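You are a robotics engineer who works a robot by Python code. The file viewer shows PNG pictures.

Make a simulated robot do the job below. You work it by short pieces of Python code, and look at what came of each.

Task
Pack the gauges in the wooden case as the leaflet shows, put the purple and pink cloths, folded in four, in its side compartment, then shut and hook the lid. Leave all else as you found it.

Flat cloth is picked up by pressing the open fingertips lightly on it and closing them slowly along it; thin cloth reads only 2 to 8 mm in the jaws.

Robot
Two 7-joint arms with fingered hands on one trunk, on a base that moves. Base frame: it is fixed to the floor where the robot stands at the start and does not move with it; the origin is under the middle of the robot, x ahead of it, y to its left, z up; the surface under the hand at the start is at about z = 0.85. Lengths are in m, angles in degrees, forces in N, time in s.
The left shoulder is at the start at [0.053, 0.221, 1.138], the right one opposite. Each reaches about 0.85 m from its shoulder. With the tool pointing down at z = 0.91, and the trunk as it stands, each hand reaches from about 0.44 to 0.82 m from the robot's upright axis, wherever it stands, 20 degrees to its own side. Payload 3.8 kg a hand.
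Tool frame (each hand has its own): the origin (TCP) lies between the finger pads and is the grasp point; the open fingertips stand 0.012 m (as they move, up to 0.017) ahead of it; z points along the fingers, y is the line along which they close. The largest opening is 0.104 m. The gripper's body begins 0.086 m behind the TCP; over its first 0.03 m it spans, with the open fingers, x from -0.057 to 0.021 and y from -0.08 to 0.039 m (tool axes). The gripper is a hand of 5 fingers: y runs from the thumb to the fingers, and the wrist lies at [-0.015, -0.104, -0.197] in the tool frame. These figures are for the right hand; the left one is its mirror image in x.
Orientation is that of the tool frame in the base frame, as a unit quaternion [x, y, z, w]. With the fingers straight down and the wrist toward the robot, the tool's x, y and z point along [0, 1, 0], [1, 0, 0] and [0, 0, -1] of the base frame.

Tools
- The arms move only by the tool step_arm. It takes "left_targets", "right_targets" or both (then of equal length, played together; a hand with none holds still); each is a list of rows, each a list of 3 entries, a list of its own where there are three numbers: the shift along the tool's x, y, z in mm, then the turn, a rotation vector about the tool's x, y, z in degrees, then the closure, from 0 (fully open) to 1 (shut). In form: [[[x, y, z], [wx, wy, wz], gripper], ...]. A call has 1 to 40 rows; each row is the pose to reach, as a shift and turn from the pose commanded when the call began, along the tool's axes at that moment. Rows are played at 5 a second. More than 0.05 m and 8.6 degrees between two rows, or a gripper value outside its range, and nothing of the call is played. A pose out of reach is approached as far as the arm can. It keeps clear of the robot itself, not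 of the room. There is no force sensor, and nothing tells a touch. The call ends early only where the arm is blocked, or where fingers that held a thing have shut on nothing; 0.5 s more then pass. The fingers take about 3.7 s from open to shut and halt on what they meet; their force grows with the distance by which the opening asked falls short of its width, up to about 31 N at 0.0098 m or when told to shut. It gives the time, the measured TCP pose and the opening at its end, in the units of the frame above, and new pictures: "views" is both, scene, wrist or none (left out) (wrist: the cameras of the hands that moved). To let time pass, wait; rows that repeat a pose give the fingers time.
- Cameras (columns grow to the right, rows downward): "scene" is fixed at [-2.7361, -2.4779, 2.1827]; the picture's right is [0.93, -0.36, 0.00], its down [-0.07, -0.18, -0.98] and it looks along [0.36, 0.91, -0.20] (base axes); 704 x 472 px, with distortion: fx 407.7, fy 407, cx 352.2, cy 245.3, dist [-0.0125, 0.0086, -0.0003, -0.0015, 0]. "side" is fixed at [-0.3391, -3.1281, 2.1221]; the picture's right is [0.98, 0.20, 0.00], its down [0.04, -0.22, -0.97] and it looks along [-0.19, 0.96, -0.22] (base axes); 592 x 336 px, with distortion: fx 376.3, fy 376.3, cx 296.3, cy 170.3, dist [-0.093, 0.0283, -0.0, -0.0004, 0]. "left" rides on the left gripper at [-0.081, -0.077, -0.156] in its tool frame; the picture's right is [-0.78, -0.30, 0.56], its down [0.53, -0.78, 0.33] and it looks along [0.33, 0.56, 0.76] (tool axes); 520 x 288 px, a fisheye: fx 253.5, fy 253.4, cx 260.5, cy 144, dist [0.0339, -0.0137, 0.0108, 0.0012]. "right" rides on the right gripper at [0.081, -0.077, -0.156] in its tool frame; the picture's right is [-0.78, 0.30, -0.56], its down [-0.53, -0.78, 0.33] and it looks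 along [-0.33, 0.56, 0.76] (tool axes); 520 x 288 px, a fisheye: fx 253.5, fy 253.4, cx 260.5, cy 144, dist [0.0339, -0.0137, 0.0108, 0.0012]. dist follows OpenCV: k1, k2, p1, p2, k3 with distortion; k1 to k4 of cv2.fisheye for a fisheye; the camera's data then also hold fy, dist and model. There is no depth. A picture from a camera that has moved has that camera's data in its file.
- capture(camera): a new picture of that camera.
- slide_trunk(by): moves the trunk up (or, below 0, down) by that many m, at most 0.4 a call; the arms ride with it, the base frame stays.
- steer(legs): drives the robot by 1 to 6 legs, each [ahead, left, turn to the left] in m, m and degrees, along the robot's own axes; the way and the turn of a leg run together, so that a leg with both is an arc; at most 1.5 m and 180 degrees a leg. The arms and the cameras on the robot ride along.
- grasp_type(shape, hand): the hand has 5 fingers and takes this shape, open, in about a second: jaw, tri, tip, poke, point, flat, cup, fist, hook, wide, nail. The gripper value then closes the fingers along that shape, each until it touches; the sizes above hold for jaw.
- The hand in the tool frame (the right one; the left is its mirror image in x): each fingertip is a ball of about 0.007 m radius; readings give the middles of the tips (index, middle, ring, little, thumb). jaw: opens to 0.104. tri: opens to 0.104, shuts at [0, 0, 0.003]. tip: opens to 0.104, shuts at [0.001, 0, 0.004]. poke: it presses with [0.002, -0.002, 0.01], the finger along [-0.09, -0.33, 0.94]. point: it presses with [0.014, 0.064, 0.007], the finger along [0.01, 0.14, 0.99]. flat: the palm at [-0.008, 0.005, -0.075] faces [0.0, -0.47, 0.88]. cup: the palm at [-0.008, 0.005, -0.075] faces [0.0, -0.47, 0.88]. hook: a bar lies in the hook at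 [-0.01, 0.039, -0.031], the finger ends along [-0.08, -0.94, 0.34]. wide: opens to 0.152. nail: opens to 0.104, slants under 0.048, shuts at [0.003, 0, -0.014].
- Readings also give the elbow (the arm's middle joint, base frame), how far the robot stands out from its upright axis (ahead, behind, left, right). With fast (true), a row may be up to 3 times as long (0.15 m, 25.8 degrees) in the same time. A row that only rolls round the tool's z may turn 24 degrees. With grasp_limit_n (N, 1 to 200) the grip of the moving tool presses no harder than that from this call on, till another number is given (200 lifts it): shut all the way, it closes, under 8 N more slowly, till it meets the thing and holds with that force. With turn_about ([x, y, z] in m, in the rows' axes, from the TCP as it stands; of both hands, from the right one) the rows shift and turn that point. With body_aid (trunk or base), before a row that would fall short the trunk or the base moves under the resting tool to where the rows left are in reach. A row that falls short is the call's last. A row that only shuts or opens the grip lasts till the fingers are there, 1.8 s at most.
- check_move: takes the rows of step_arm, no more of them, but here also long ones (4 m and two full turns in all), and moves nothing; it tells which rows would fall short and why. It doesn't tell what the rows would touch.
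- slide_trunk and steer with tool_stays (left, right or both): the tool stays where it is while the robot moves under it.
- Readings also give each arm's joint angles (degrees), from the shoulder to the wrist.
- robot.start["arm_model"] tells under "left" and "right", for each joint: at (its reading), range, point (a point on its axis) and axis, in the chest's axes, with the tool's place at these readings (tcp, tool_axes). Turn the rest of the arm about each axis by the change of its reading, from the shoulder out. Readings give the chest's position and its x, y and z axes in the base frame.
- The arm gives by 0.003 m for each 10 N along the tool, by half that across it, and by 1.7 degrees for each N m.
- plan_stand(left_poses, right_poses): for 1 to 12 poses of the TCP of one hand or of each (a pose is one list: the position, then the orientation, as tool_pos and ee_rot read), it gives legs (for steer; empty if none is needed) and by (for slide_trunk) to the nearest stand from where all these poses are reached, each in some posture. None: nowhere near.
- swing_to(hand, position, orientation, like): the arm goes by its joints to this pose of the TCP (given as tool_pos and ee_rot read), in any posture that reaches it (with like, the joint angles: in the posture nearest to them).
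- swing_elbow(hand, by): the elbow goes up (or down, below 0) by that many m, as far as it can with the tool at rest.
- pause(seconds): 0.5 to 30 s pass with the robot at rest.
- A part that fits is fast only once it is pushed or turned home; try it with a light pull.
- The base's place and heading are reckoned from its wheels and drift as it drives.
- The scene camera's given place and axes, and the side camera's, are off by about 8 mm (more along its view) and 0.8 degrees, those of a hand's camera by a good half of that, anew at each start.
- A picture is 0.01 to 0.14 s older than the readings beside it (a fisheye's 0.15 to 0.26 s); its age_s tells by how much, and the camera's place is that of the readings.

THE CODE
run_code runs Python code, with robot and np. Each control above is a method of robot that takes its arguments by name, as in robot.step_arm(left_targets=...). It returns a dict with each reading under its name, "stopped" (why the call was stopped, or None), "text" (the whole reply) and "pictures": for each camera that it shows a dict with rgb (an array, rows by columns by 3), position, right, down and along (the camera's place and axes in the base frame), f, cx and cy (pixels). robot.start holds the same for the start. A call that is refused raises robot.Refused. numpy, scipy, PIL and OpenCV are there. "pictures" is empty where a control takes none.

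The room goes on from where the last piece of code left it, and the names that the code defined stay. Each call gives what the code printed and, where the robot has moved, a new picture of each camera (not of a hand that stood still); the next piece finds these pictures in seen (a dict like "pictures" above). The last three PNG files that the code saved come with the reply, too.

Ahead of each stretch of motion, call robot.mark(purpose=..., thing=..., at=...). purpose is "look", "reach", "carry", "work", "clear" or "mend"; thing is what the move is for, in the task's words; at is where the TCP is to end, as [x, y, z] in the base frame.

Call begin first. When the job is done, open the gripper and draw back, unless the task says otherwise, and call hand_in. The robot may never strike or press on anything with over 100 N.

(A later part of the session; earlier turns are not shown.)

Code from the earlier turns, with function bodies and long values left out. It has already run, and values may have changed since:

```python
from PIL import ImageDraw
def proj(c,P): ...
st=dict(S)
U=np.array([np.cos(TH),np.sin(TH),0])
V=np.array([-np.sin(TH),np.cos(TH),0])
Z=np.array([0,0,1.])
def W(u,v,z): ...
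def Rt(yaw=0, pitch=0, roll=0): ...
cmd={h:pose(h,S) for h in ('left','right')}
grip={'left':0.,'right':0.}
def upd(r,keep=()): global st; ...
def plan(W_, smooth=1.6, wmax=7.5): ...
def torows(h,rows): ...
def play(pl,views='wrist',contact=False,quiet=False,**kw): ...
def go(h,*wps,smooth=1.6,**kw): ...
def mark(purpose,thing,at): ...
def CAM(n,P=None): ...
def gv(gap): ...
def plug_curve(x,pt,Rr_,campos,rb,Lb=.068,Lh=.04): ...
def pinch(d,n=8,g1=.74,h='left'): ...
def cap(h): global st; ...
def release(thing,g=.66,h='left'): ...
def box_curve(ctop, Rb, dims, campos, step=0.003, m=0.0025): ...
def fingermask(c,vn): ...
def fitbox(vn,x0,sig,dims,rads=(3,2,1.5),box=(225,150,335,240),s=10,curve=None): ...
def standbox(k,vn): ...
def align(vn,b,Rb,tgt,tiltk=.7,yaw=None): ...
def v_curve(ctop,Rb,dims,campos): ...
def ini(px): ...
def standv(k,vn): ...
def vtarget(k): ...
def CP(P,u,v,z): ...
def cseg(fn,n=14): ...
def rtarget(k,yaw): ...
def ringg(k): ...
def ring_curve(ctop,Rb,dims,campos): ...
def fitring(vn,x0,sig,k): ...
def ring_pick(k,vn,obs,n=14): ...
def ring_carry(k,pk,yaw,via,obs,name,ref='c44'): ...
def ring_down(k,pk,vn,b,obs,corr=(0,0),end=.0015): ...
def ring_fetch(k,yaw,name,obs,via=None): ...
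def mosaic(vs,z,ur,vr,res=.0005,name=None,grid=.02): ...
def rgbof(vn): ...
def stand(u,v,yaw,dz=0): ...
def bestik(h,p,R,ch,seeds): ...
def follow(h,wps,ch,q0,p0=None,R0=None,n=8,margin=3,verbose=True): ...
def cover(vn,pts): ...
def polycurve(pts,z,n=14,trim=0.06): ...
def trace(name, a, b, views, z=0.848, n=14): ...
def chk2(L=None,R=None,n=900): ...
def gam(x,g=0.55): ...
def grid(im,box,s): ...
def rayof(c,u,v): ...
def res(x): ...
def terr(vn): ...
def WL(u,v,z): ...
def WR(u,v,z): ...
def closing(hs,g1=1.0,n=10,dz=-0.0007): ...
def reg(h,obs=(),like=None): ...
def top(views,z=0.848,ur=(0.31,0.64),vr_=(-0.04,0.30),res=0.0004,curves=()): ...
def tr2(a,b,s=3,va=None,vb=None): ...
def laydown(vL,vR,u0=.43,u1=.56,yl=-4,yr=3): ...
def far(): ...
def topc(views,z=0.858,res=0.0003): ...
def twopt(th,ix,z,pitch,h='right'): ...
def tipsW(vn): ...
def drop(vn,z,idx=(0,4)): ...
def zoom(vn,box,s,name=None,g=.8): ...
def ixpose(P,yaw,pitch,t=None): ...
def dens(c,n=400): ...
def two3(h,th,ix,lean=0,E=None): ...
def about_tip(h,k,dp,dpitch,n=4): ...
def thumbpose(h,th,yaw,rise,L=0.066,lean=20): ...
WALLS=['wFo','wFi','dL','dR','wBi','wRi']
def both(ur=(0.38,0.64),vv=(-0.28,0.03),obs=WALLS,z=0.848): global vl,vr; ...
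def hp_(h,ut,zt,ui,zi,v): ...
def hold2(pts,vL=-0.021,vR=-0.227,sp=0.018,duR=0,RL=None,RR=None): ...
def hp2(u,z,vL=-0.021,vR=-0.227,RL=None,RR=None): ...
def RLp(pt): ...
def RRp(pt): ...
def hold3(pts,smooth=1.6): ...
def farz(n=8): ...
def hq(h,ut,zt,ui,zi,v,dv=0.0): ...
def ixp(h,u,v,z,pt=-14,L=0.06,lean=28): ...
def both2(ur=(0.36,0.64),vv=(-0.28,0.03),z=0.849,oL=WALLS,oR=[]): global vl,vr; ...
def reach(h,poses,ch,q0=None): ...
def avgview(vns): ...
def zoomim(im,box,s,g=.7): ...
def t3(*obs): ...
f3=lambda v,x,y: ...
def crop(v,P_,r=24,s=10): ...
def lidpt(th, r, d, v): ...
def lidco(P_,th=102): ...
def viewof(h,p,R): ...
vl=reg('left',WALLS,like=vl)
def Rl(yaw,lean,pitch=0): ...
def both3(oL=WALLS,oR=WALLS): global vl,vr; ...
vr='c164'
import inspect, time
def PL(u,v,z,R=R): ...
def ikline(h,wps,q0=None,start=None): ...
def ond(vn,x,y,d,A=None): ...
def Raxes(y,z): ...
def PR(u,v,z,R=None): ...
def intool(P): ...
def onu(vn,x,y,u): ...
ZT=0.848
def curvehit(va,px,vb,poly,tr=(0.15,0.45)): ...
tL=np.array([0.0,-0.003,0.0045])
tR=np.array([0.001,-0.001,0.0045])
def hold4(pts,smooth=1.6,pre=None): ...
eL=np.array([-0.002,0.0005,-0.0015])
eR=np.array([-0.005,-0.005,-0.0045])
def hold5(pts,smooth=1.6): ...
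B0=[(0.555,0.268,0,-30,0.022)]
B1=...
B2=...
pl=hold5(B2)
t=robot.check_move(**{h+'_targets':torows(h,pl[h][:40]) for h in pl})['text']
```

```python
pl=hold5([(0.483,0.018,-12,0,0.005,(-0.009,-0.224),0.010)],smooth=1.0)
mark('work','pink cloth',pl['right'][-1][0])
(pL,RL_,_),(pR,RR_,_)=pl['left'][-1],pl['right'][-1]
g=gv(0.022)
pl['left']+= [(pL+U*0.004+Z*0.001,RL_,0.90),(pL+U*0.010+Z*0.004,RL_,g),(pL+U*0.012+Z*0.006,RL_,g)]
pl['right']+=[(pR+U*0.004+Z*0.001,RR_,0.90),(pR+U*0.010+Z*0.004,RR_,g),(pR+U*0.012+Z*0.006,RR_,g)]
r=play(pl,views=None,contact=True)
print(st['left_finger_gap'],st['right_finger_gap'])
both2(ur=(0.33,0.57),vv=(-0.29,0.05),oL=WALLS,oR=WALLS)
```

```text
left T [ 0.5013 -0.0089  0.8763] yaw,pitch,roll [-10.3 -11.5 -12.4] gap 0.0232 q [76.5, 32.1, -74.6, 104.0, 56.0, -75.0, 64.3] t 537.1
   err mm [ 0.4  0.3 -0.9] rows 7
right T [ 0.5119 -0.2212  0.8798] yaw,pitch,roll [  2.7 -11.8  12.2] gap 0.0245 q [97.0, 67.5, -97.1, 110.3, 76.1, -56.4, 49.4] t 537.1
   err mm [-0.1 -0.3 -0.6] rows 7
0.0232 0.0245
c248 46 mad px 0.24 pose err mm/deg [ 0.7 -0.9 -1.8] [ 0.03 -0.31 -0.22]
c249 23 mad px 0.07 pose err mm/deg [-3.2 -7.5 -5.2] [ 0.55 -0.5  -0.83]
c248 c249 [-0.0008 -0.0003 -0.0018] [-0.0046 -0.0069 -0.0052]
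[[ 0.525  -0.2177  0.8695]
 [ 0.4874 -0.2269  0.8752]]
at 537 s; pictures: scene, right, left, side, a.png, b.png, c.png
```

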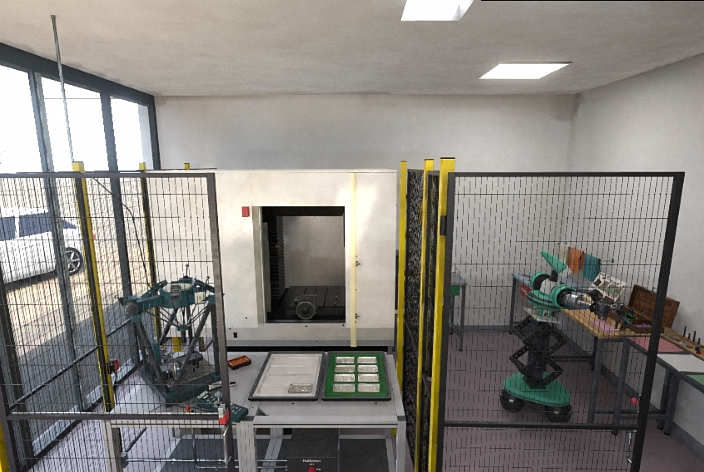

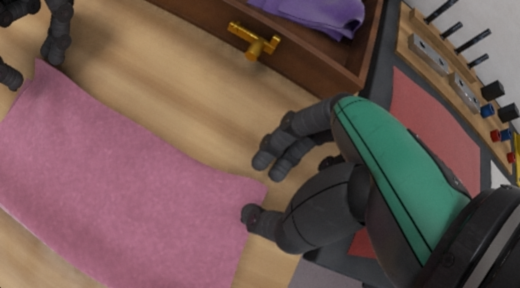

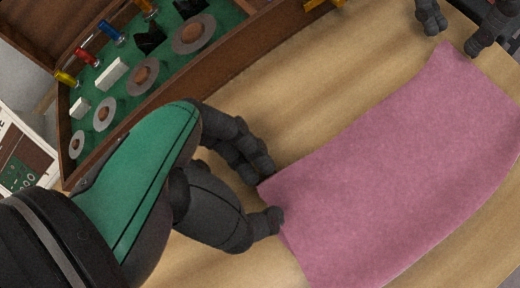

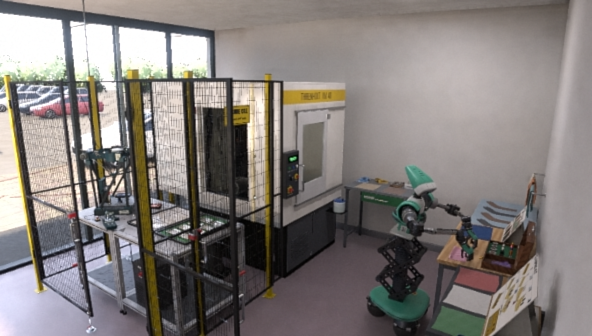

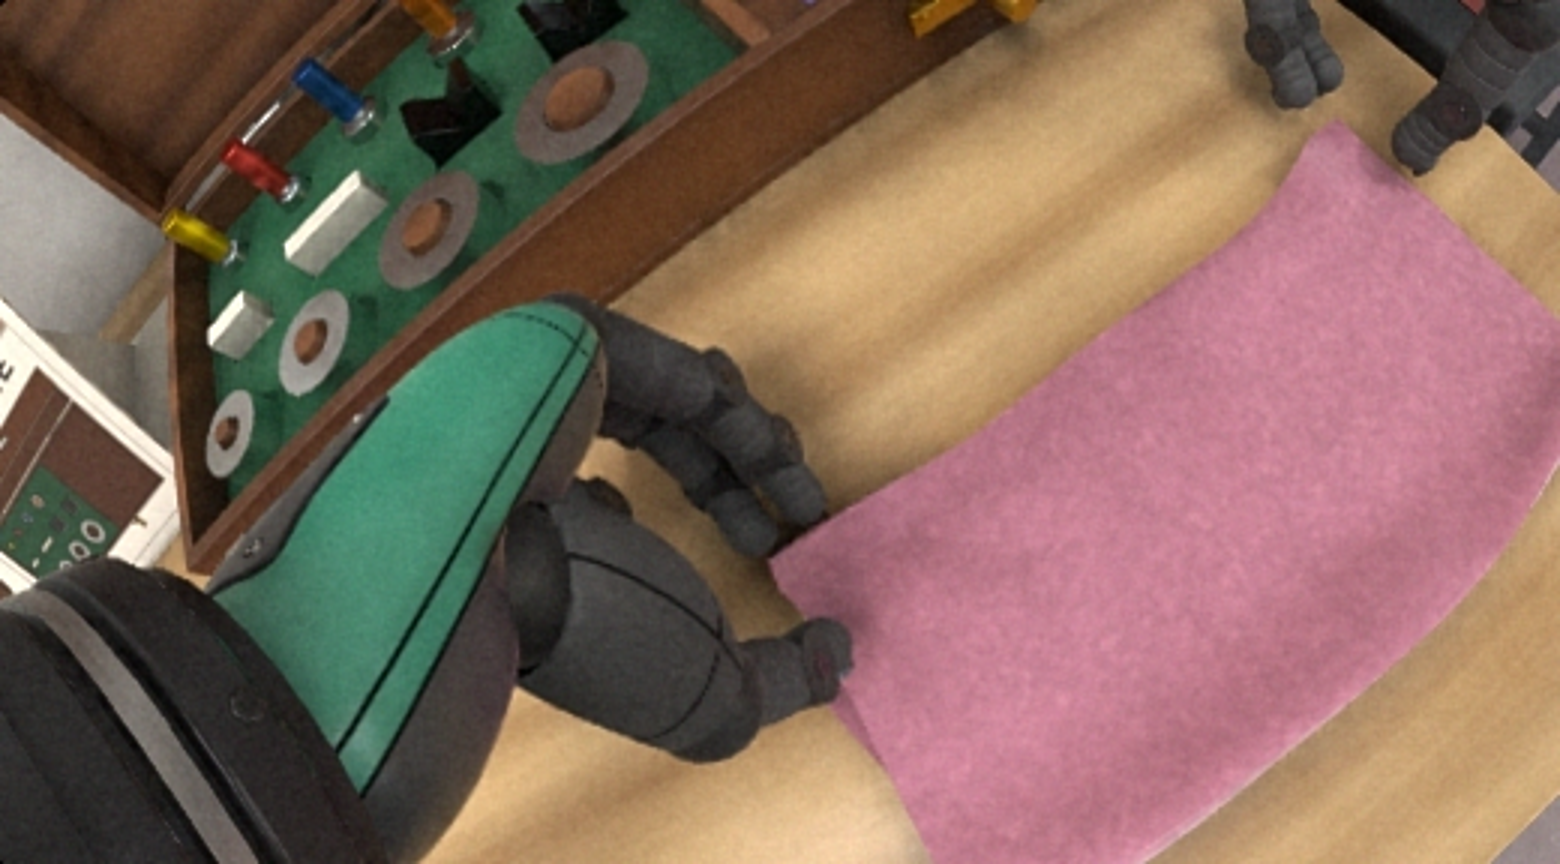

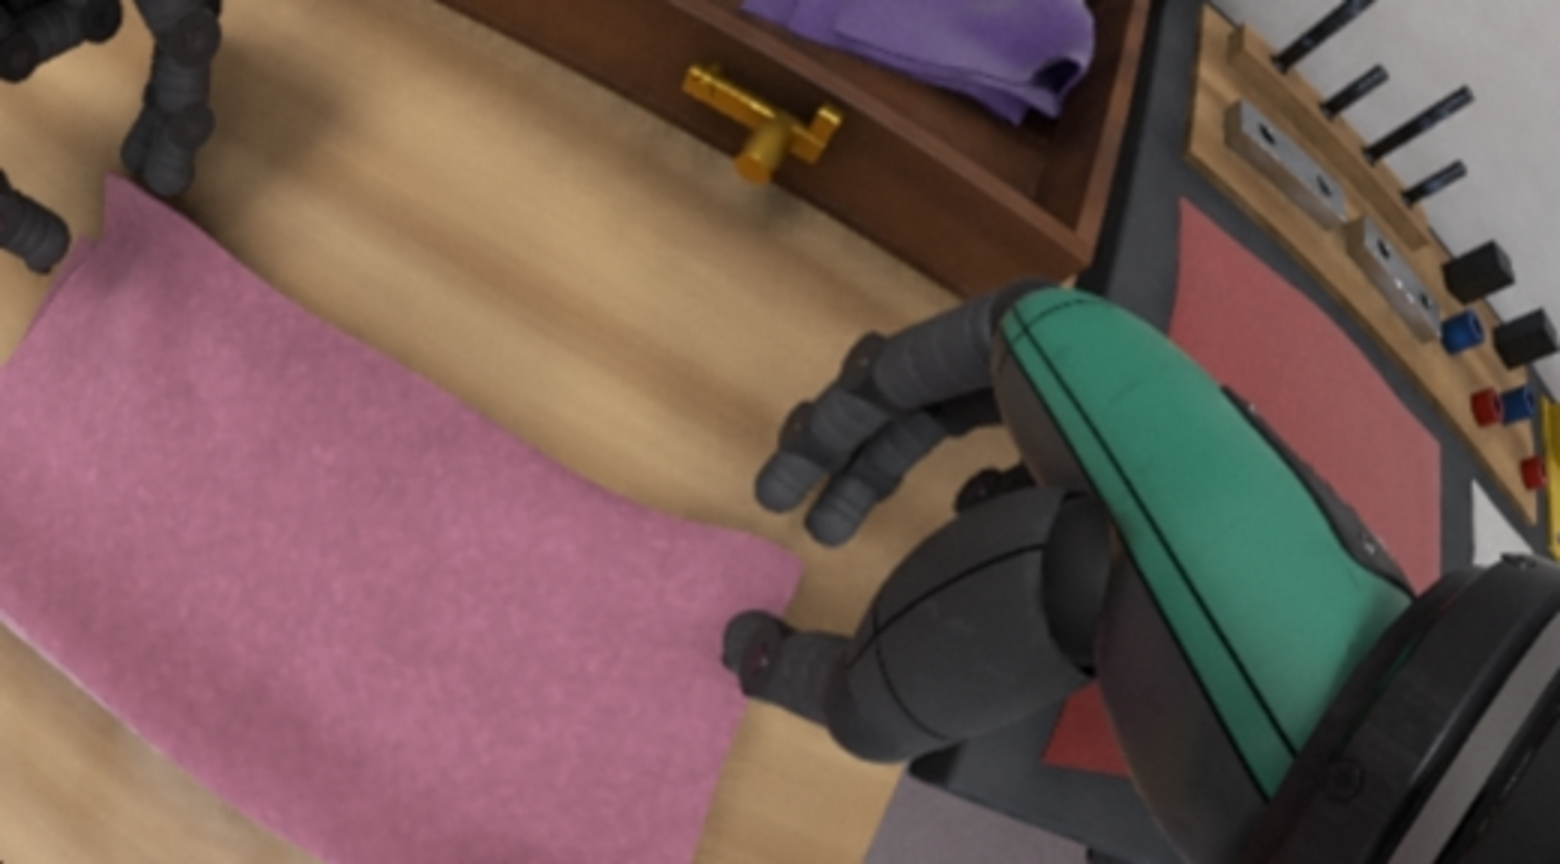

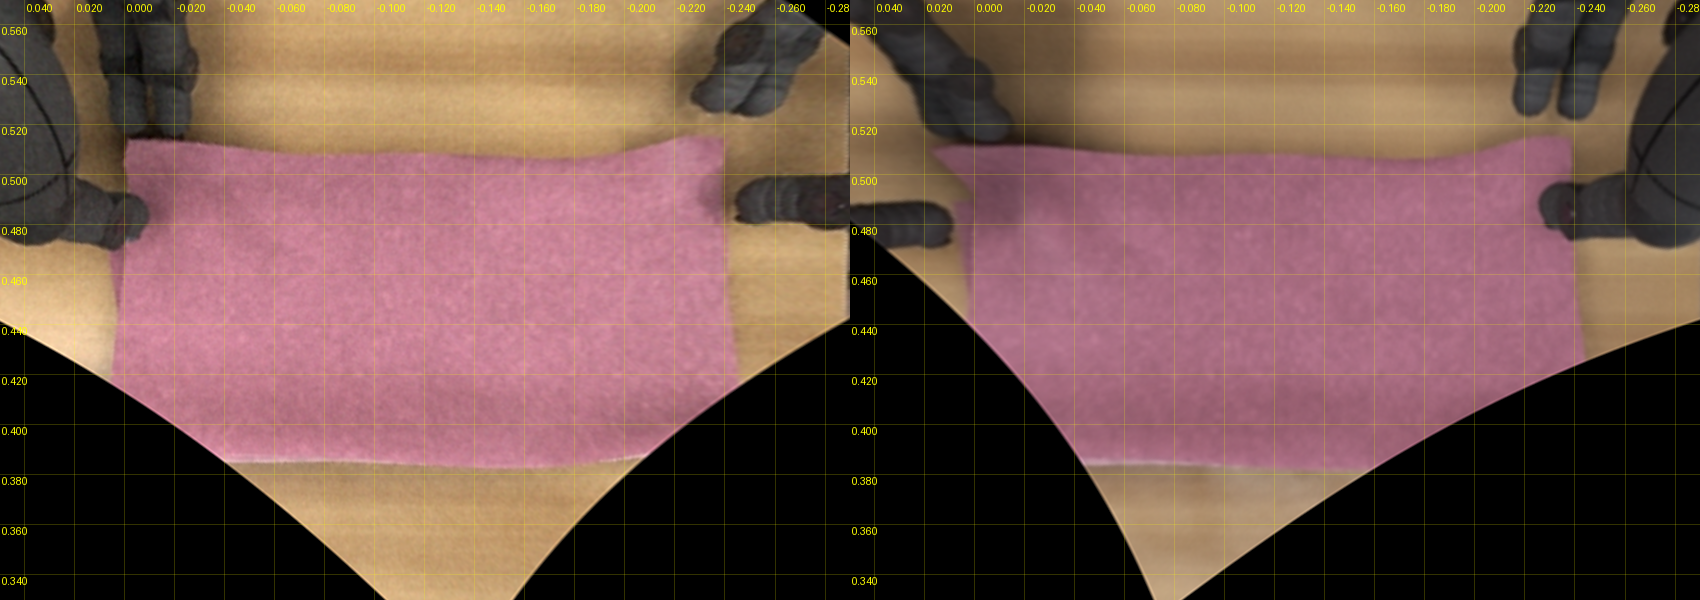

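```python
pL,RL_=cmd['left'];pR,RR_=cmd['right']
Lw=[(pL+U*0.008+V*0.004+Z*0.03,RL_,None,0.02),(W(0.49,0.075,1.0),Rt(-35,5,-8),None,0.035)]
Rw=[(pR+U*0.004+Z*0.03,RR_,None,0.02),(W(0.445,-0.115,0.95),Rt(91,0,0),gv(0.06),0.035)]
pl=plan({'left':Lw,'right':Rw},smooth=2)
t=robot.check_move(**{h+'_targets':torows(h,pl[h][:40]) for h in pl})['text'];print(len(pl['left']),t[:200])
print(ikline('right',[w[:2] for w in Rw]+[(W(0.445,-0.115,0.861),Rt(91,0,0))]))
if t.startswith('every'):
    mark('reach','pink cloth middle',W(0.445,-0.115,0.861))
    r=play(pl,views=None)
    old=dict(cmd);r=robot.grasp_type(shape='jaw',hand='right');upd(r);cmd['left']=old['left'];grip['right']=0
    both2(ur=(0.33,0.57),vv=(-0.29,0.05),oL=WALLS,oR=WALLS)
    print(st['right_fingertips'])
```

```text
16 every row is in reach
left fingertips at the last pose, as now bent (base frame): [[0.487, -0.127, 0.998], [0.502, -0.117, 0.996], [0.504, -0.078, 1.05], [0.513, -0.07, 1.055], [0.473, -0.09, 0.995]]

(np.float64(0.0), [87, 57, -90, 107, 109, -56, -51])
left T [0.4903 0.0752 0.9991] yaw,pitch,roll [-34.7   4.9  -7.9] gap 0.0227 q [79.9, 54.4, -62.3, 119.3, 73.5, -65.3, 30.4] t 540.9
   err mm [ 0.3  0.2 -0.9] rows 16
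right T [ 0.4448 -0.1154  0.9502] yaw,pitch,roll [91.1  0.   0.5] gap 0.0603 q [95.4, 58.2, -85.7, 109.1, 114.9, -64.9, -45.5] t 540.9
   err mm [-0.2 -0.4  0.2] rows 16
c250 72 mad px 0.15 pose err mm/deg [ 1.1 -0.3 -1.8] [ 0.1  -0.46 -0.17]
c250 c251 [-0.0005  0.0003 -0.0018] [-0.0047 -0.007  -0.0052]
[[ 0.4346 -0.0637  0.9426]
 [ 0.4411 -0.1815  0.9419]]
[[0.0055, 0.0588, 0.0032], [-0.0107, 0.0582, 0.0043], [-0.0283, 0.051, 0.0017], [-0.0433, 0.0481, -0.0142], [-0.0006, -0.059, 0.0024]]
at 542 s; pictures: scene, right, left, side, a.png, b.png, c.png
```

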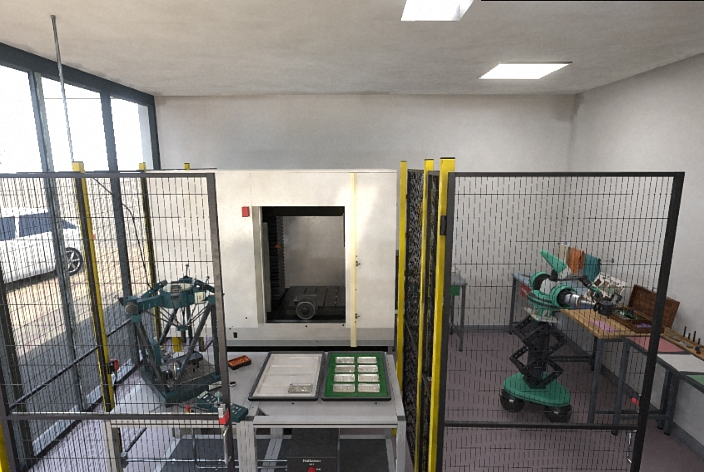

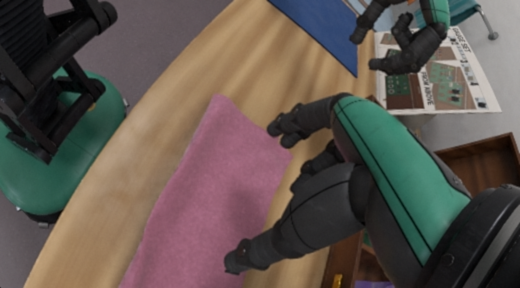

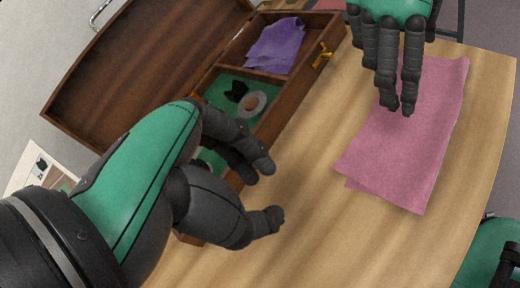

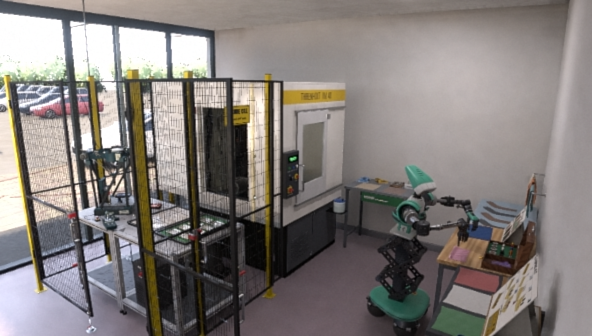

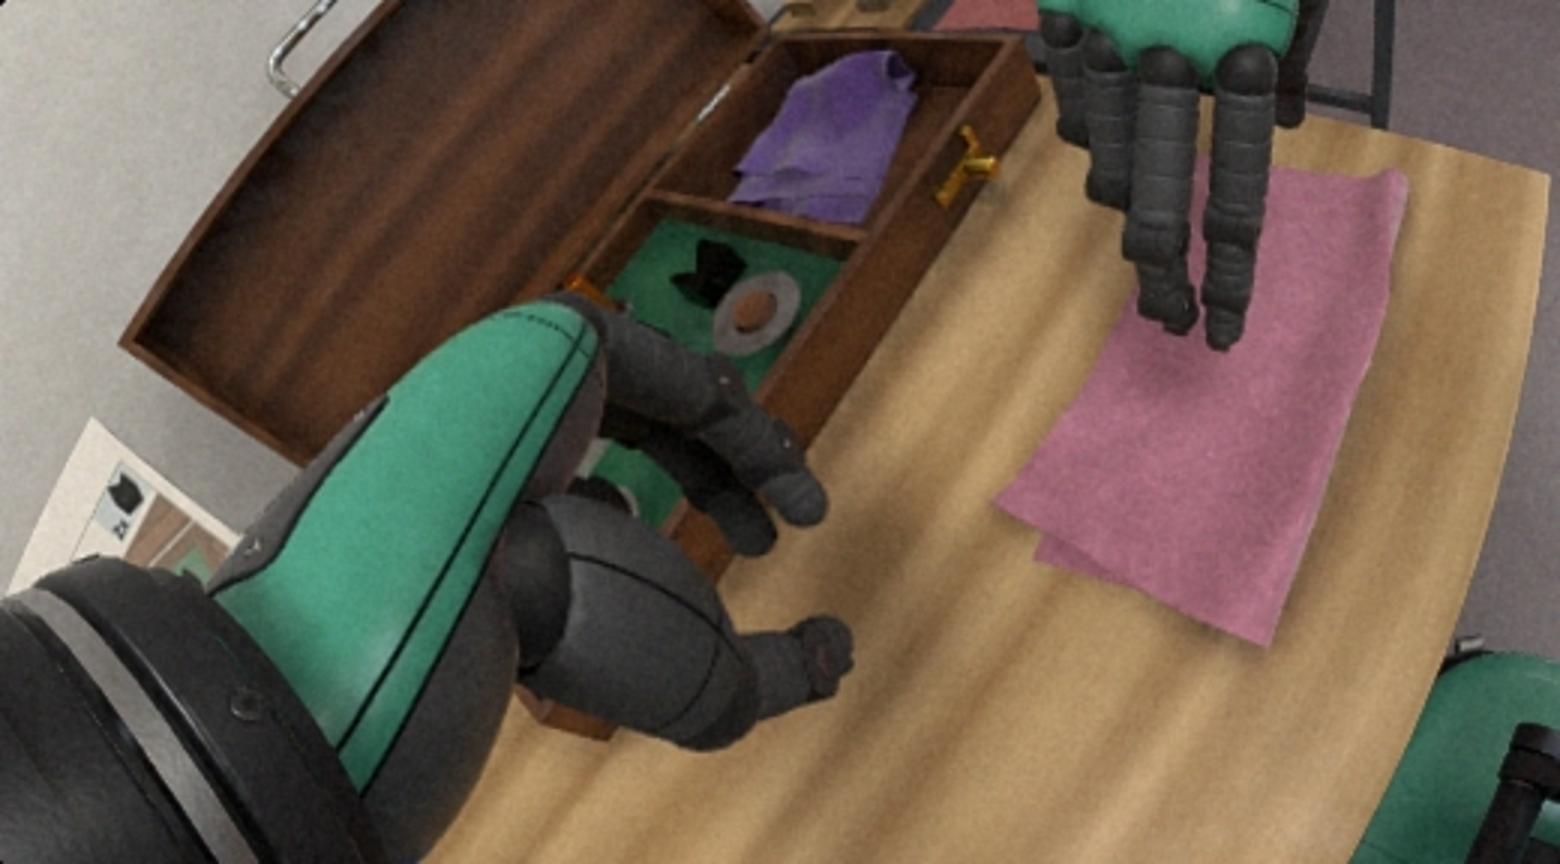

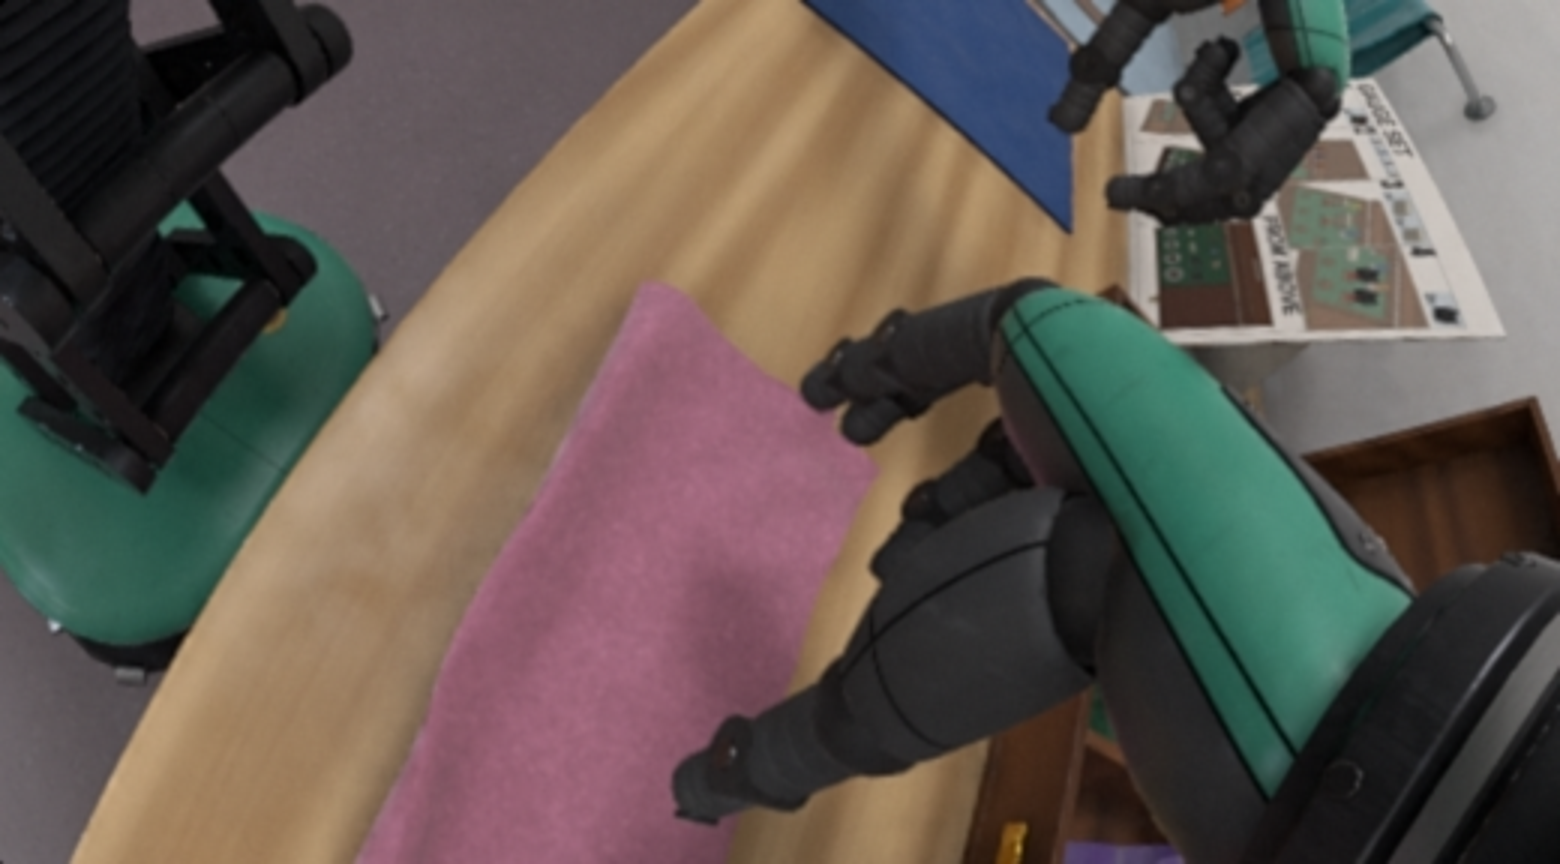

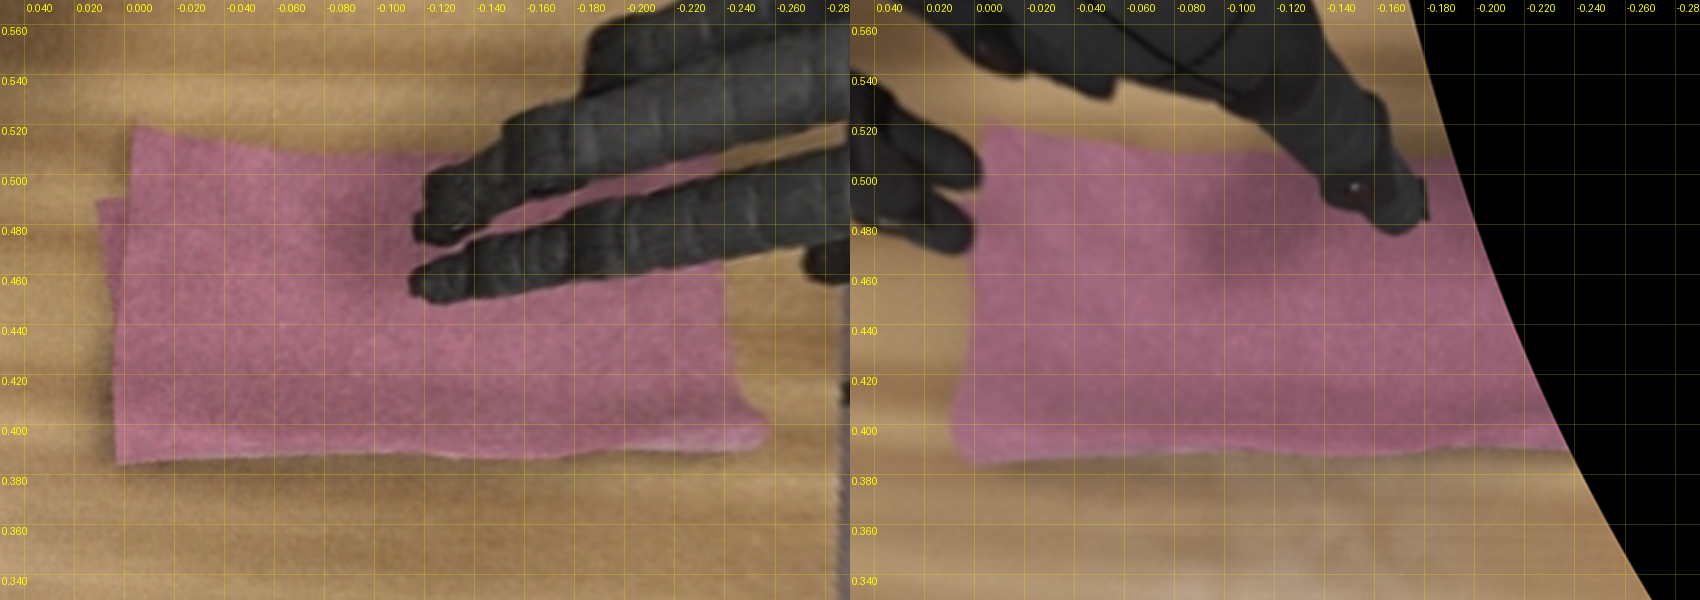

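```python
tw=tipsW(vr)
I=zoom(vl,(350,20,450,130),9);d=ImageDraw.Draw(I)
for p in tw:
    x,y=proj(CAM(vl),W(*p));print(np.round(p,4),round(x,1),round(y,1));x=(x-350+.5)*9;y=(y-20+.5)*9;d.ellipse([x-3,y-3,x+3,y+3],fill='yellow')
I.save('a.png')
print(t3(f3(vl,996,502),f3(vr,878,470)),t3(f3(vl,1270,648),f3(vr,647,281)))
```

```text
[ 0.4346 -0.0637  0.9426] 406.4 108.6
[ 0.4508 -0.0642  0.9414] 391.7 104.5
[ 0.4684 -0.0714  0.9439] 378.3 93.4
[ 0.4835 -0.0744  0.9597] 364.0 78.2
[ 0.4411 -0.1815  0.9419] 428.9 33.6
(array([ 0.5204, -0.0054,  0.8475]), np.float64(0.6)) (array([0.3845, 0.0032, 0.8493]), np.float64(0.6))
at 542 s; pictures: a.png
```

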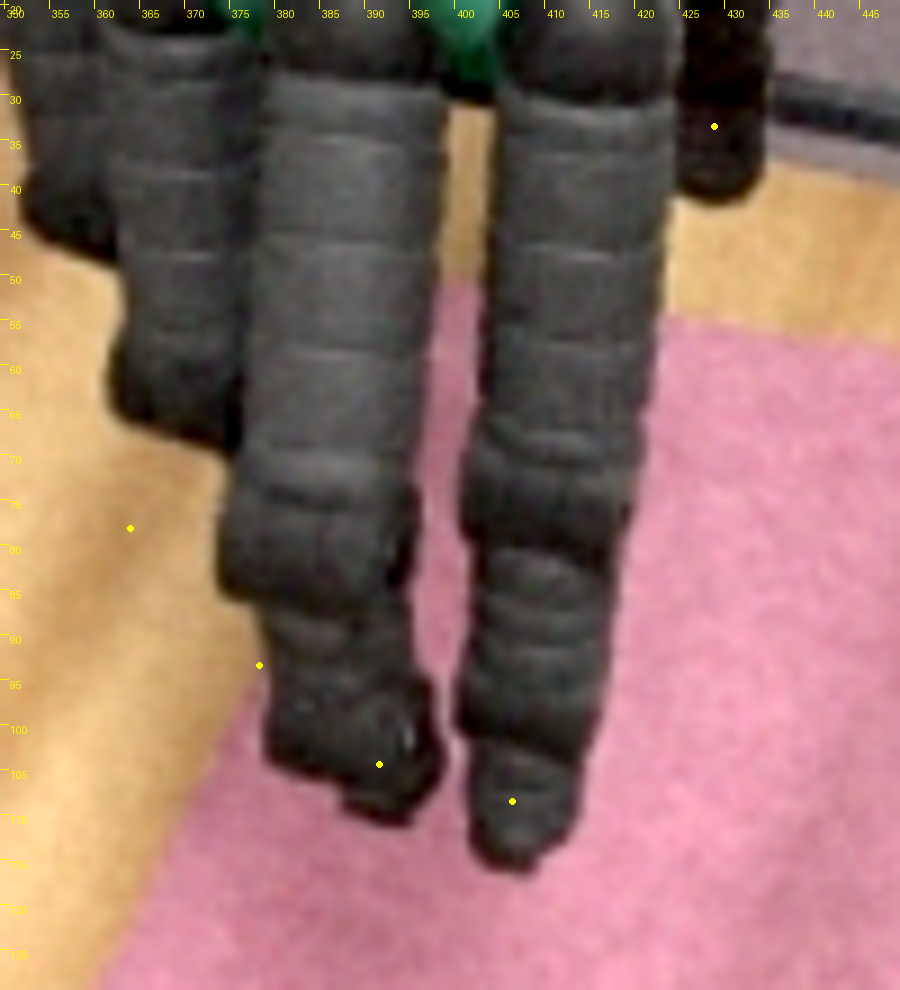

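```python
R90=Rt(91,0.3,0)
mark('reach','pink cloth middle',W(0.445,-0.1115,0.861))
r=go('right',(W(0.445,-0.1115,0.885),R90,gv(0.056),0.025),(W(0.445,-0.1115,0.8612),R90,gv(0.056),0.008),views=None,contact=True)
both2(ur=(0.33,0.57),vv=(-0.29,0.05),oL=WALLS,oR=[])
print(np.round(tipsW(vr),4))
```

```text
right T [ 0.4458 -0.111   0.8629] yaw,pitch,roll [91.   0.2 -0.2] gap 0.0571 q [88.4, 57.0, -91.2, 107.6, 109.7, -55.5, -50.4] t 544.1
   err mm [0.8 0.5 1.7] rows 9
c252 75 mad px 0.15 pose err mm/deg [ 0.7 -0.4 -1.8] [ 0.12 -0.53 -0.17]
c252 c253 [-0.0009  0.0002 -0.0018] [-0.0047 -0.007  -0.0052]
[[ 0.4345 -0.0815  0.854 ]
 [ 0.4416 -0.1541  0.8549]]
[[ 0.4345 -0.0815  0.854 ]
 [ 0.4525 -0.0826  0.8544]
 [ 0.4677 -0.0808  0.8586]
 [ 0.4836 -0.0798  0.8705]
 [ 0.4416 -0.1541  0.8549]]
at 544 s; pictures: scene, right, side, a.png, b.png, c.png
```

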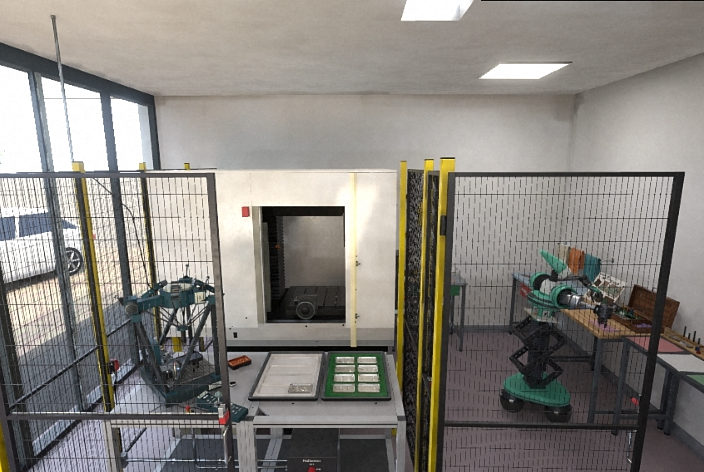

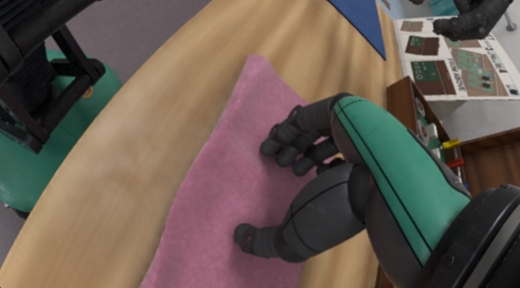

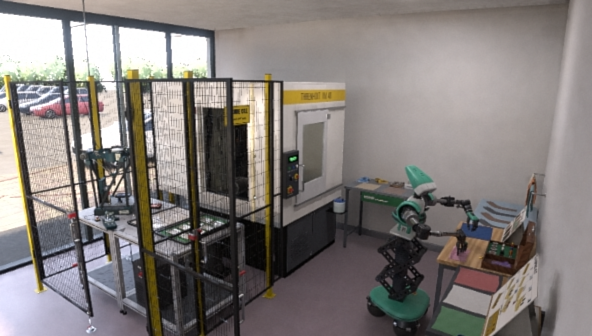

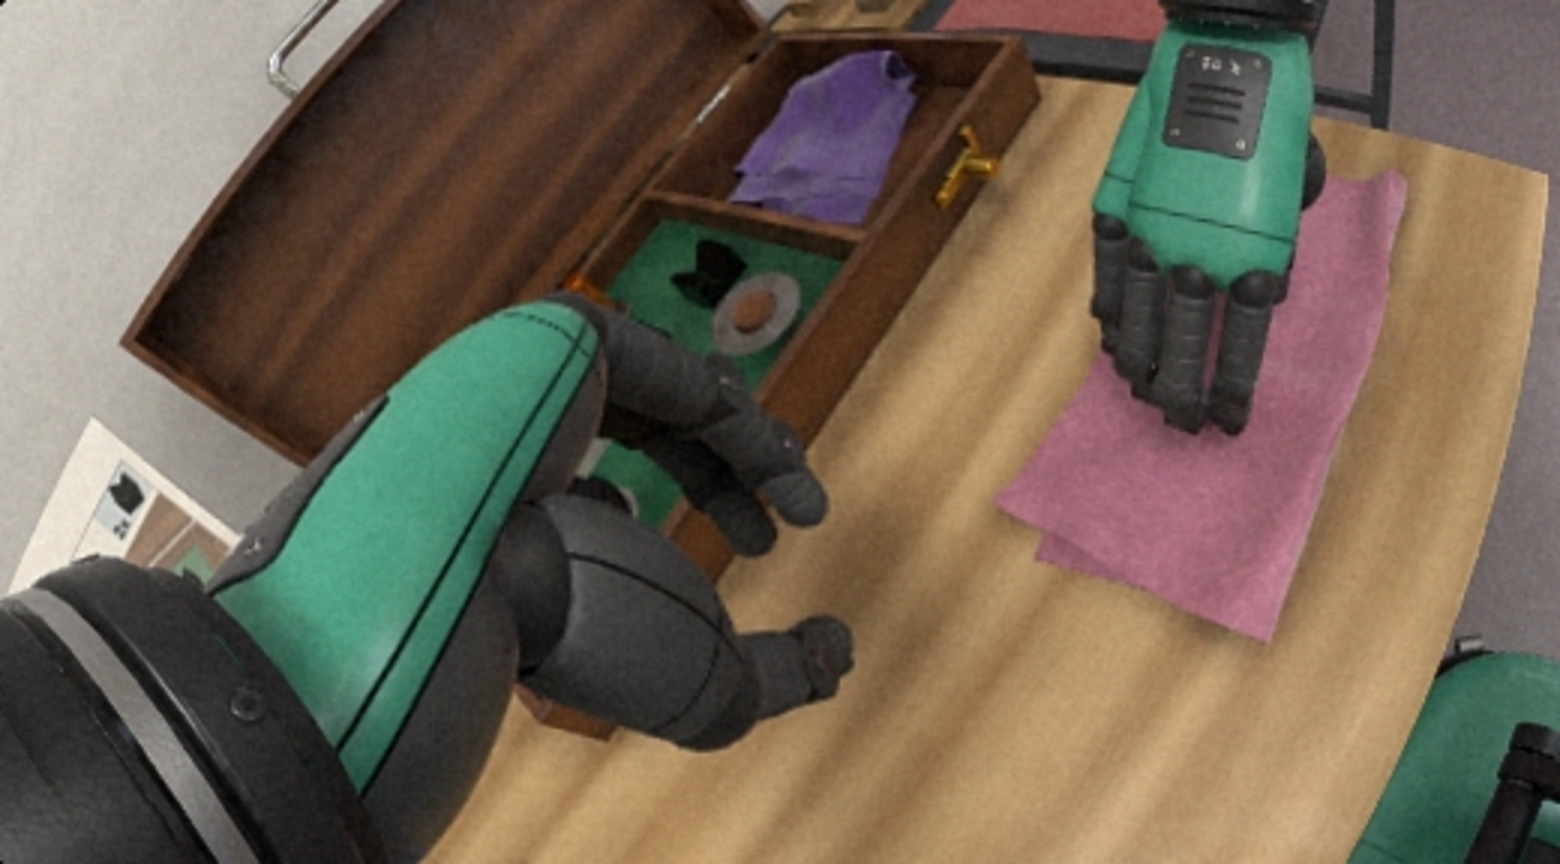

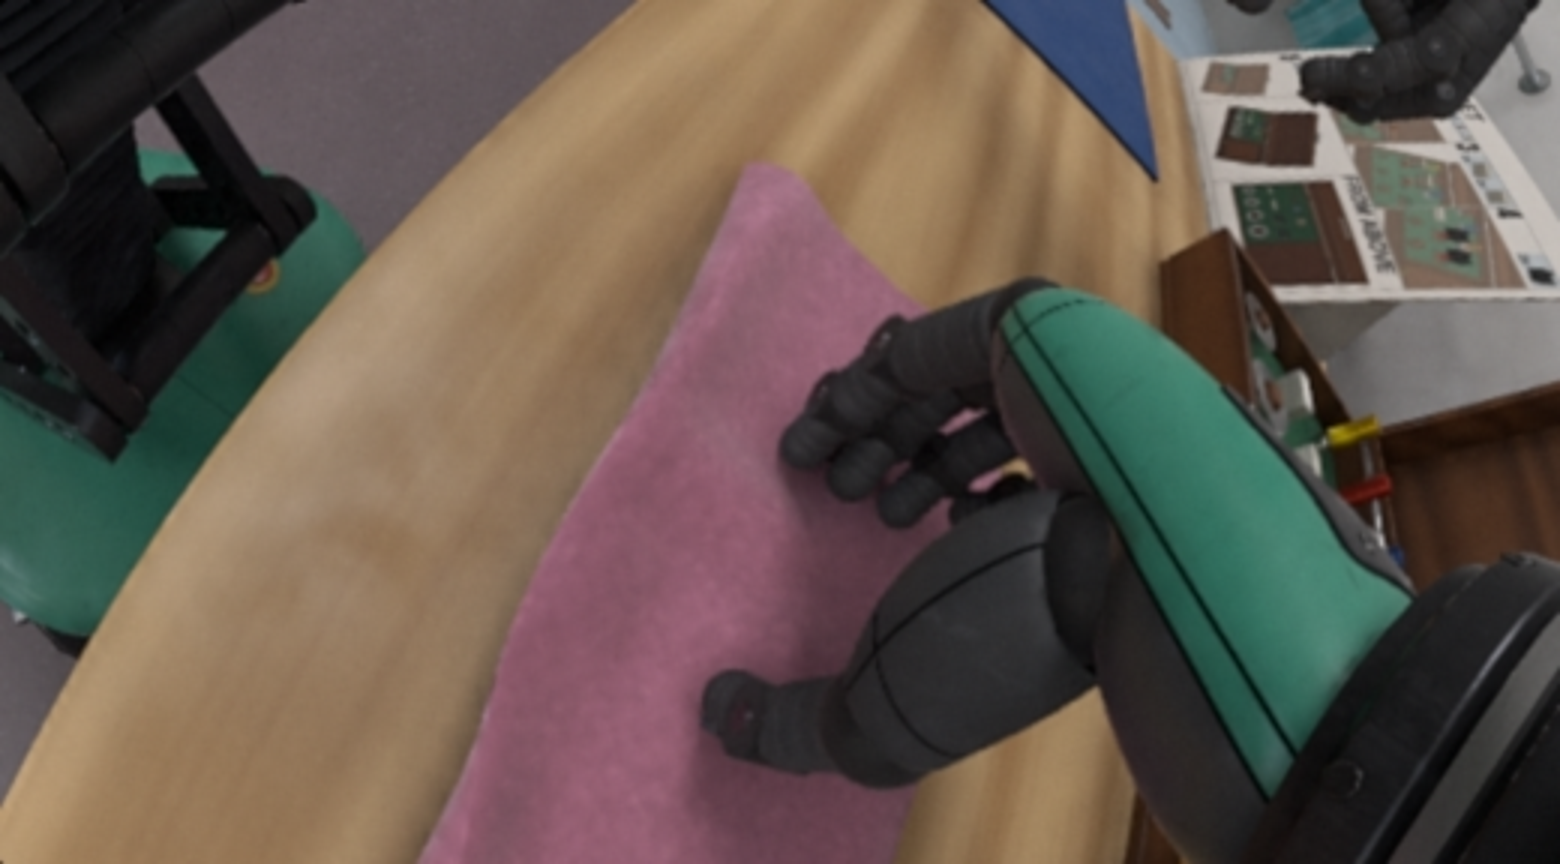

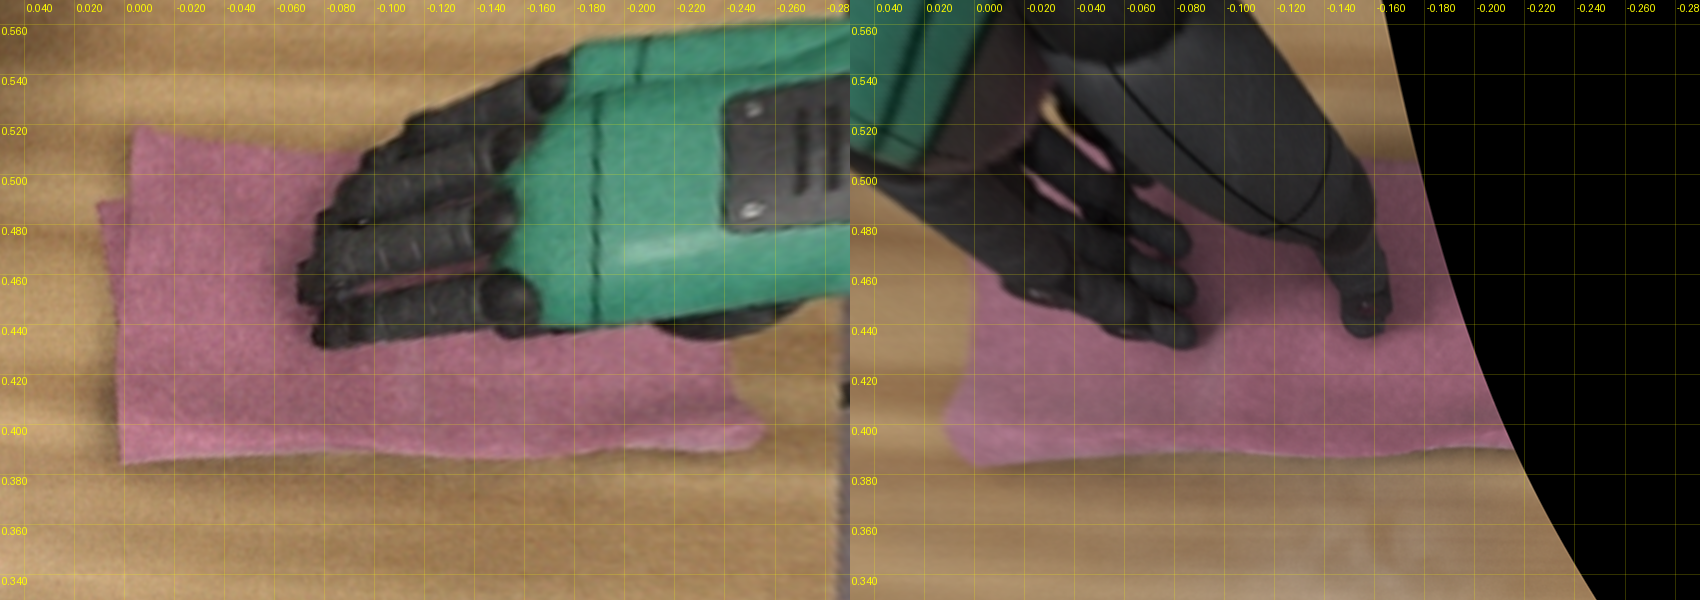

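```python
mark('work','pink cloth middle',cmd['right'][0])
r=play({'right':[(cmd['right'][0],cmd['right'][1],1.0)]},views=None,contact=True,grasp_limit_n=20)
both2(ur=(0.33,0.57),vv=(-0.29,0.05),oL=WALLS,oR=[])
print(np.round(tipsW(vr),4),st['right_finger_gap'])
```

```text
right T [ 0.4453 -0.1119  0.8631] yaw,pitch,roll [91.   0.2 -0.2] gap 0.0 q [88.5, 57.1, -91.2, 107.7, 109.6, -55.6, -50.3] t 547.3
   err mm [ 0.3 -0.4  1.9] rows 1
c254 76 mad px 0.13 pose err mm/deg [ 0.7 -0.5 -1.9] [ 0.17 -0.55 -0.14]
c254 c255 [-0.001   0.     -0.0019] [-0.0047 -0.007  -0.0052]
[[ 0.4358 -0.1156  0.8542]
 [ 0.4404 -0.1309  0.8547]]
[[ 0.4358 -0.1156  0.8542]
 [ 0.4498 -0.1145  0.8544]
 [ 0.4684 -0.1192  0.8584]
 [ 0.4837 -0.1165  0.8708]
 [ 0.4404 -0.1309  0.8547]] 0.0
at 547 s; pictures: scene, right, side, a.png, b.png, c.png
```

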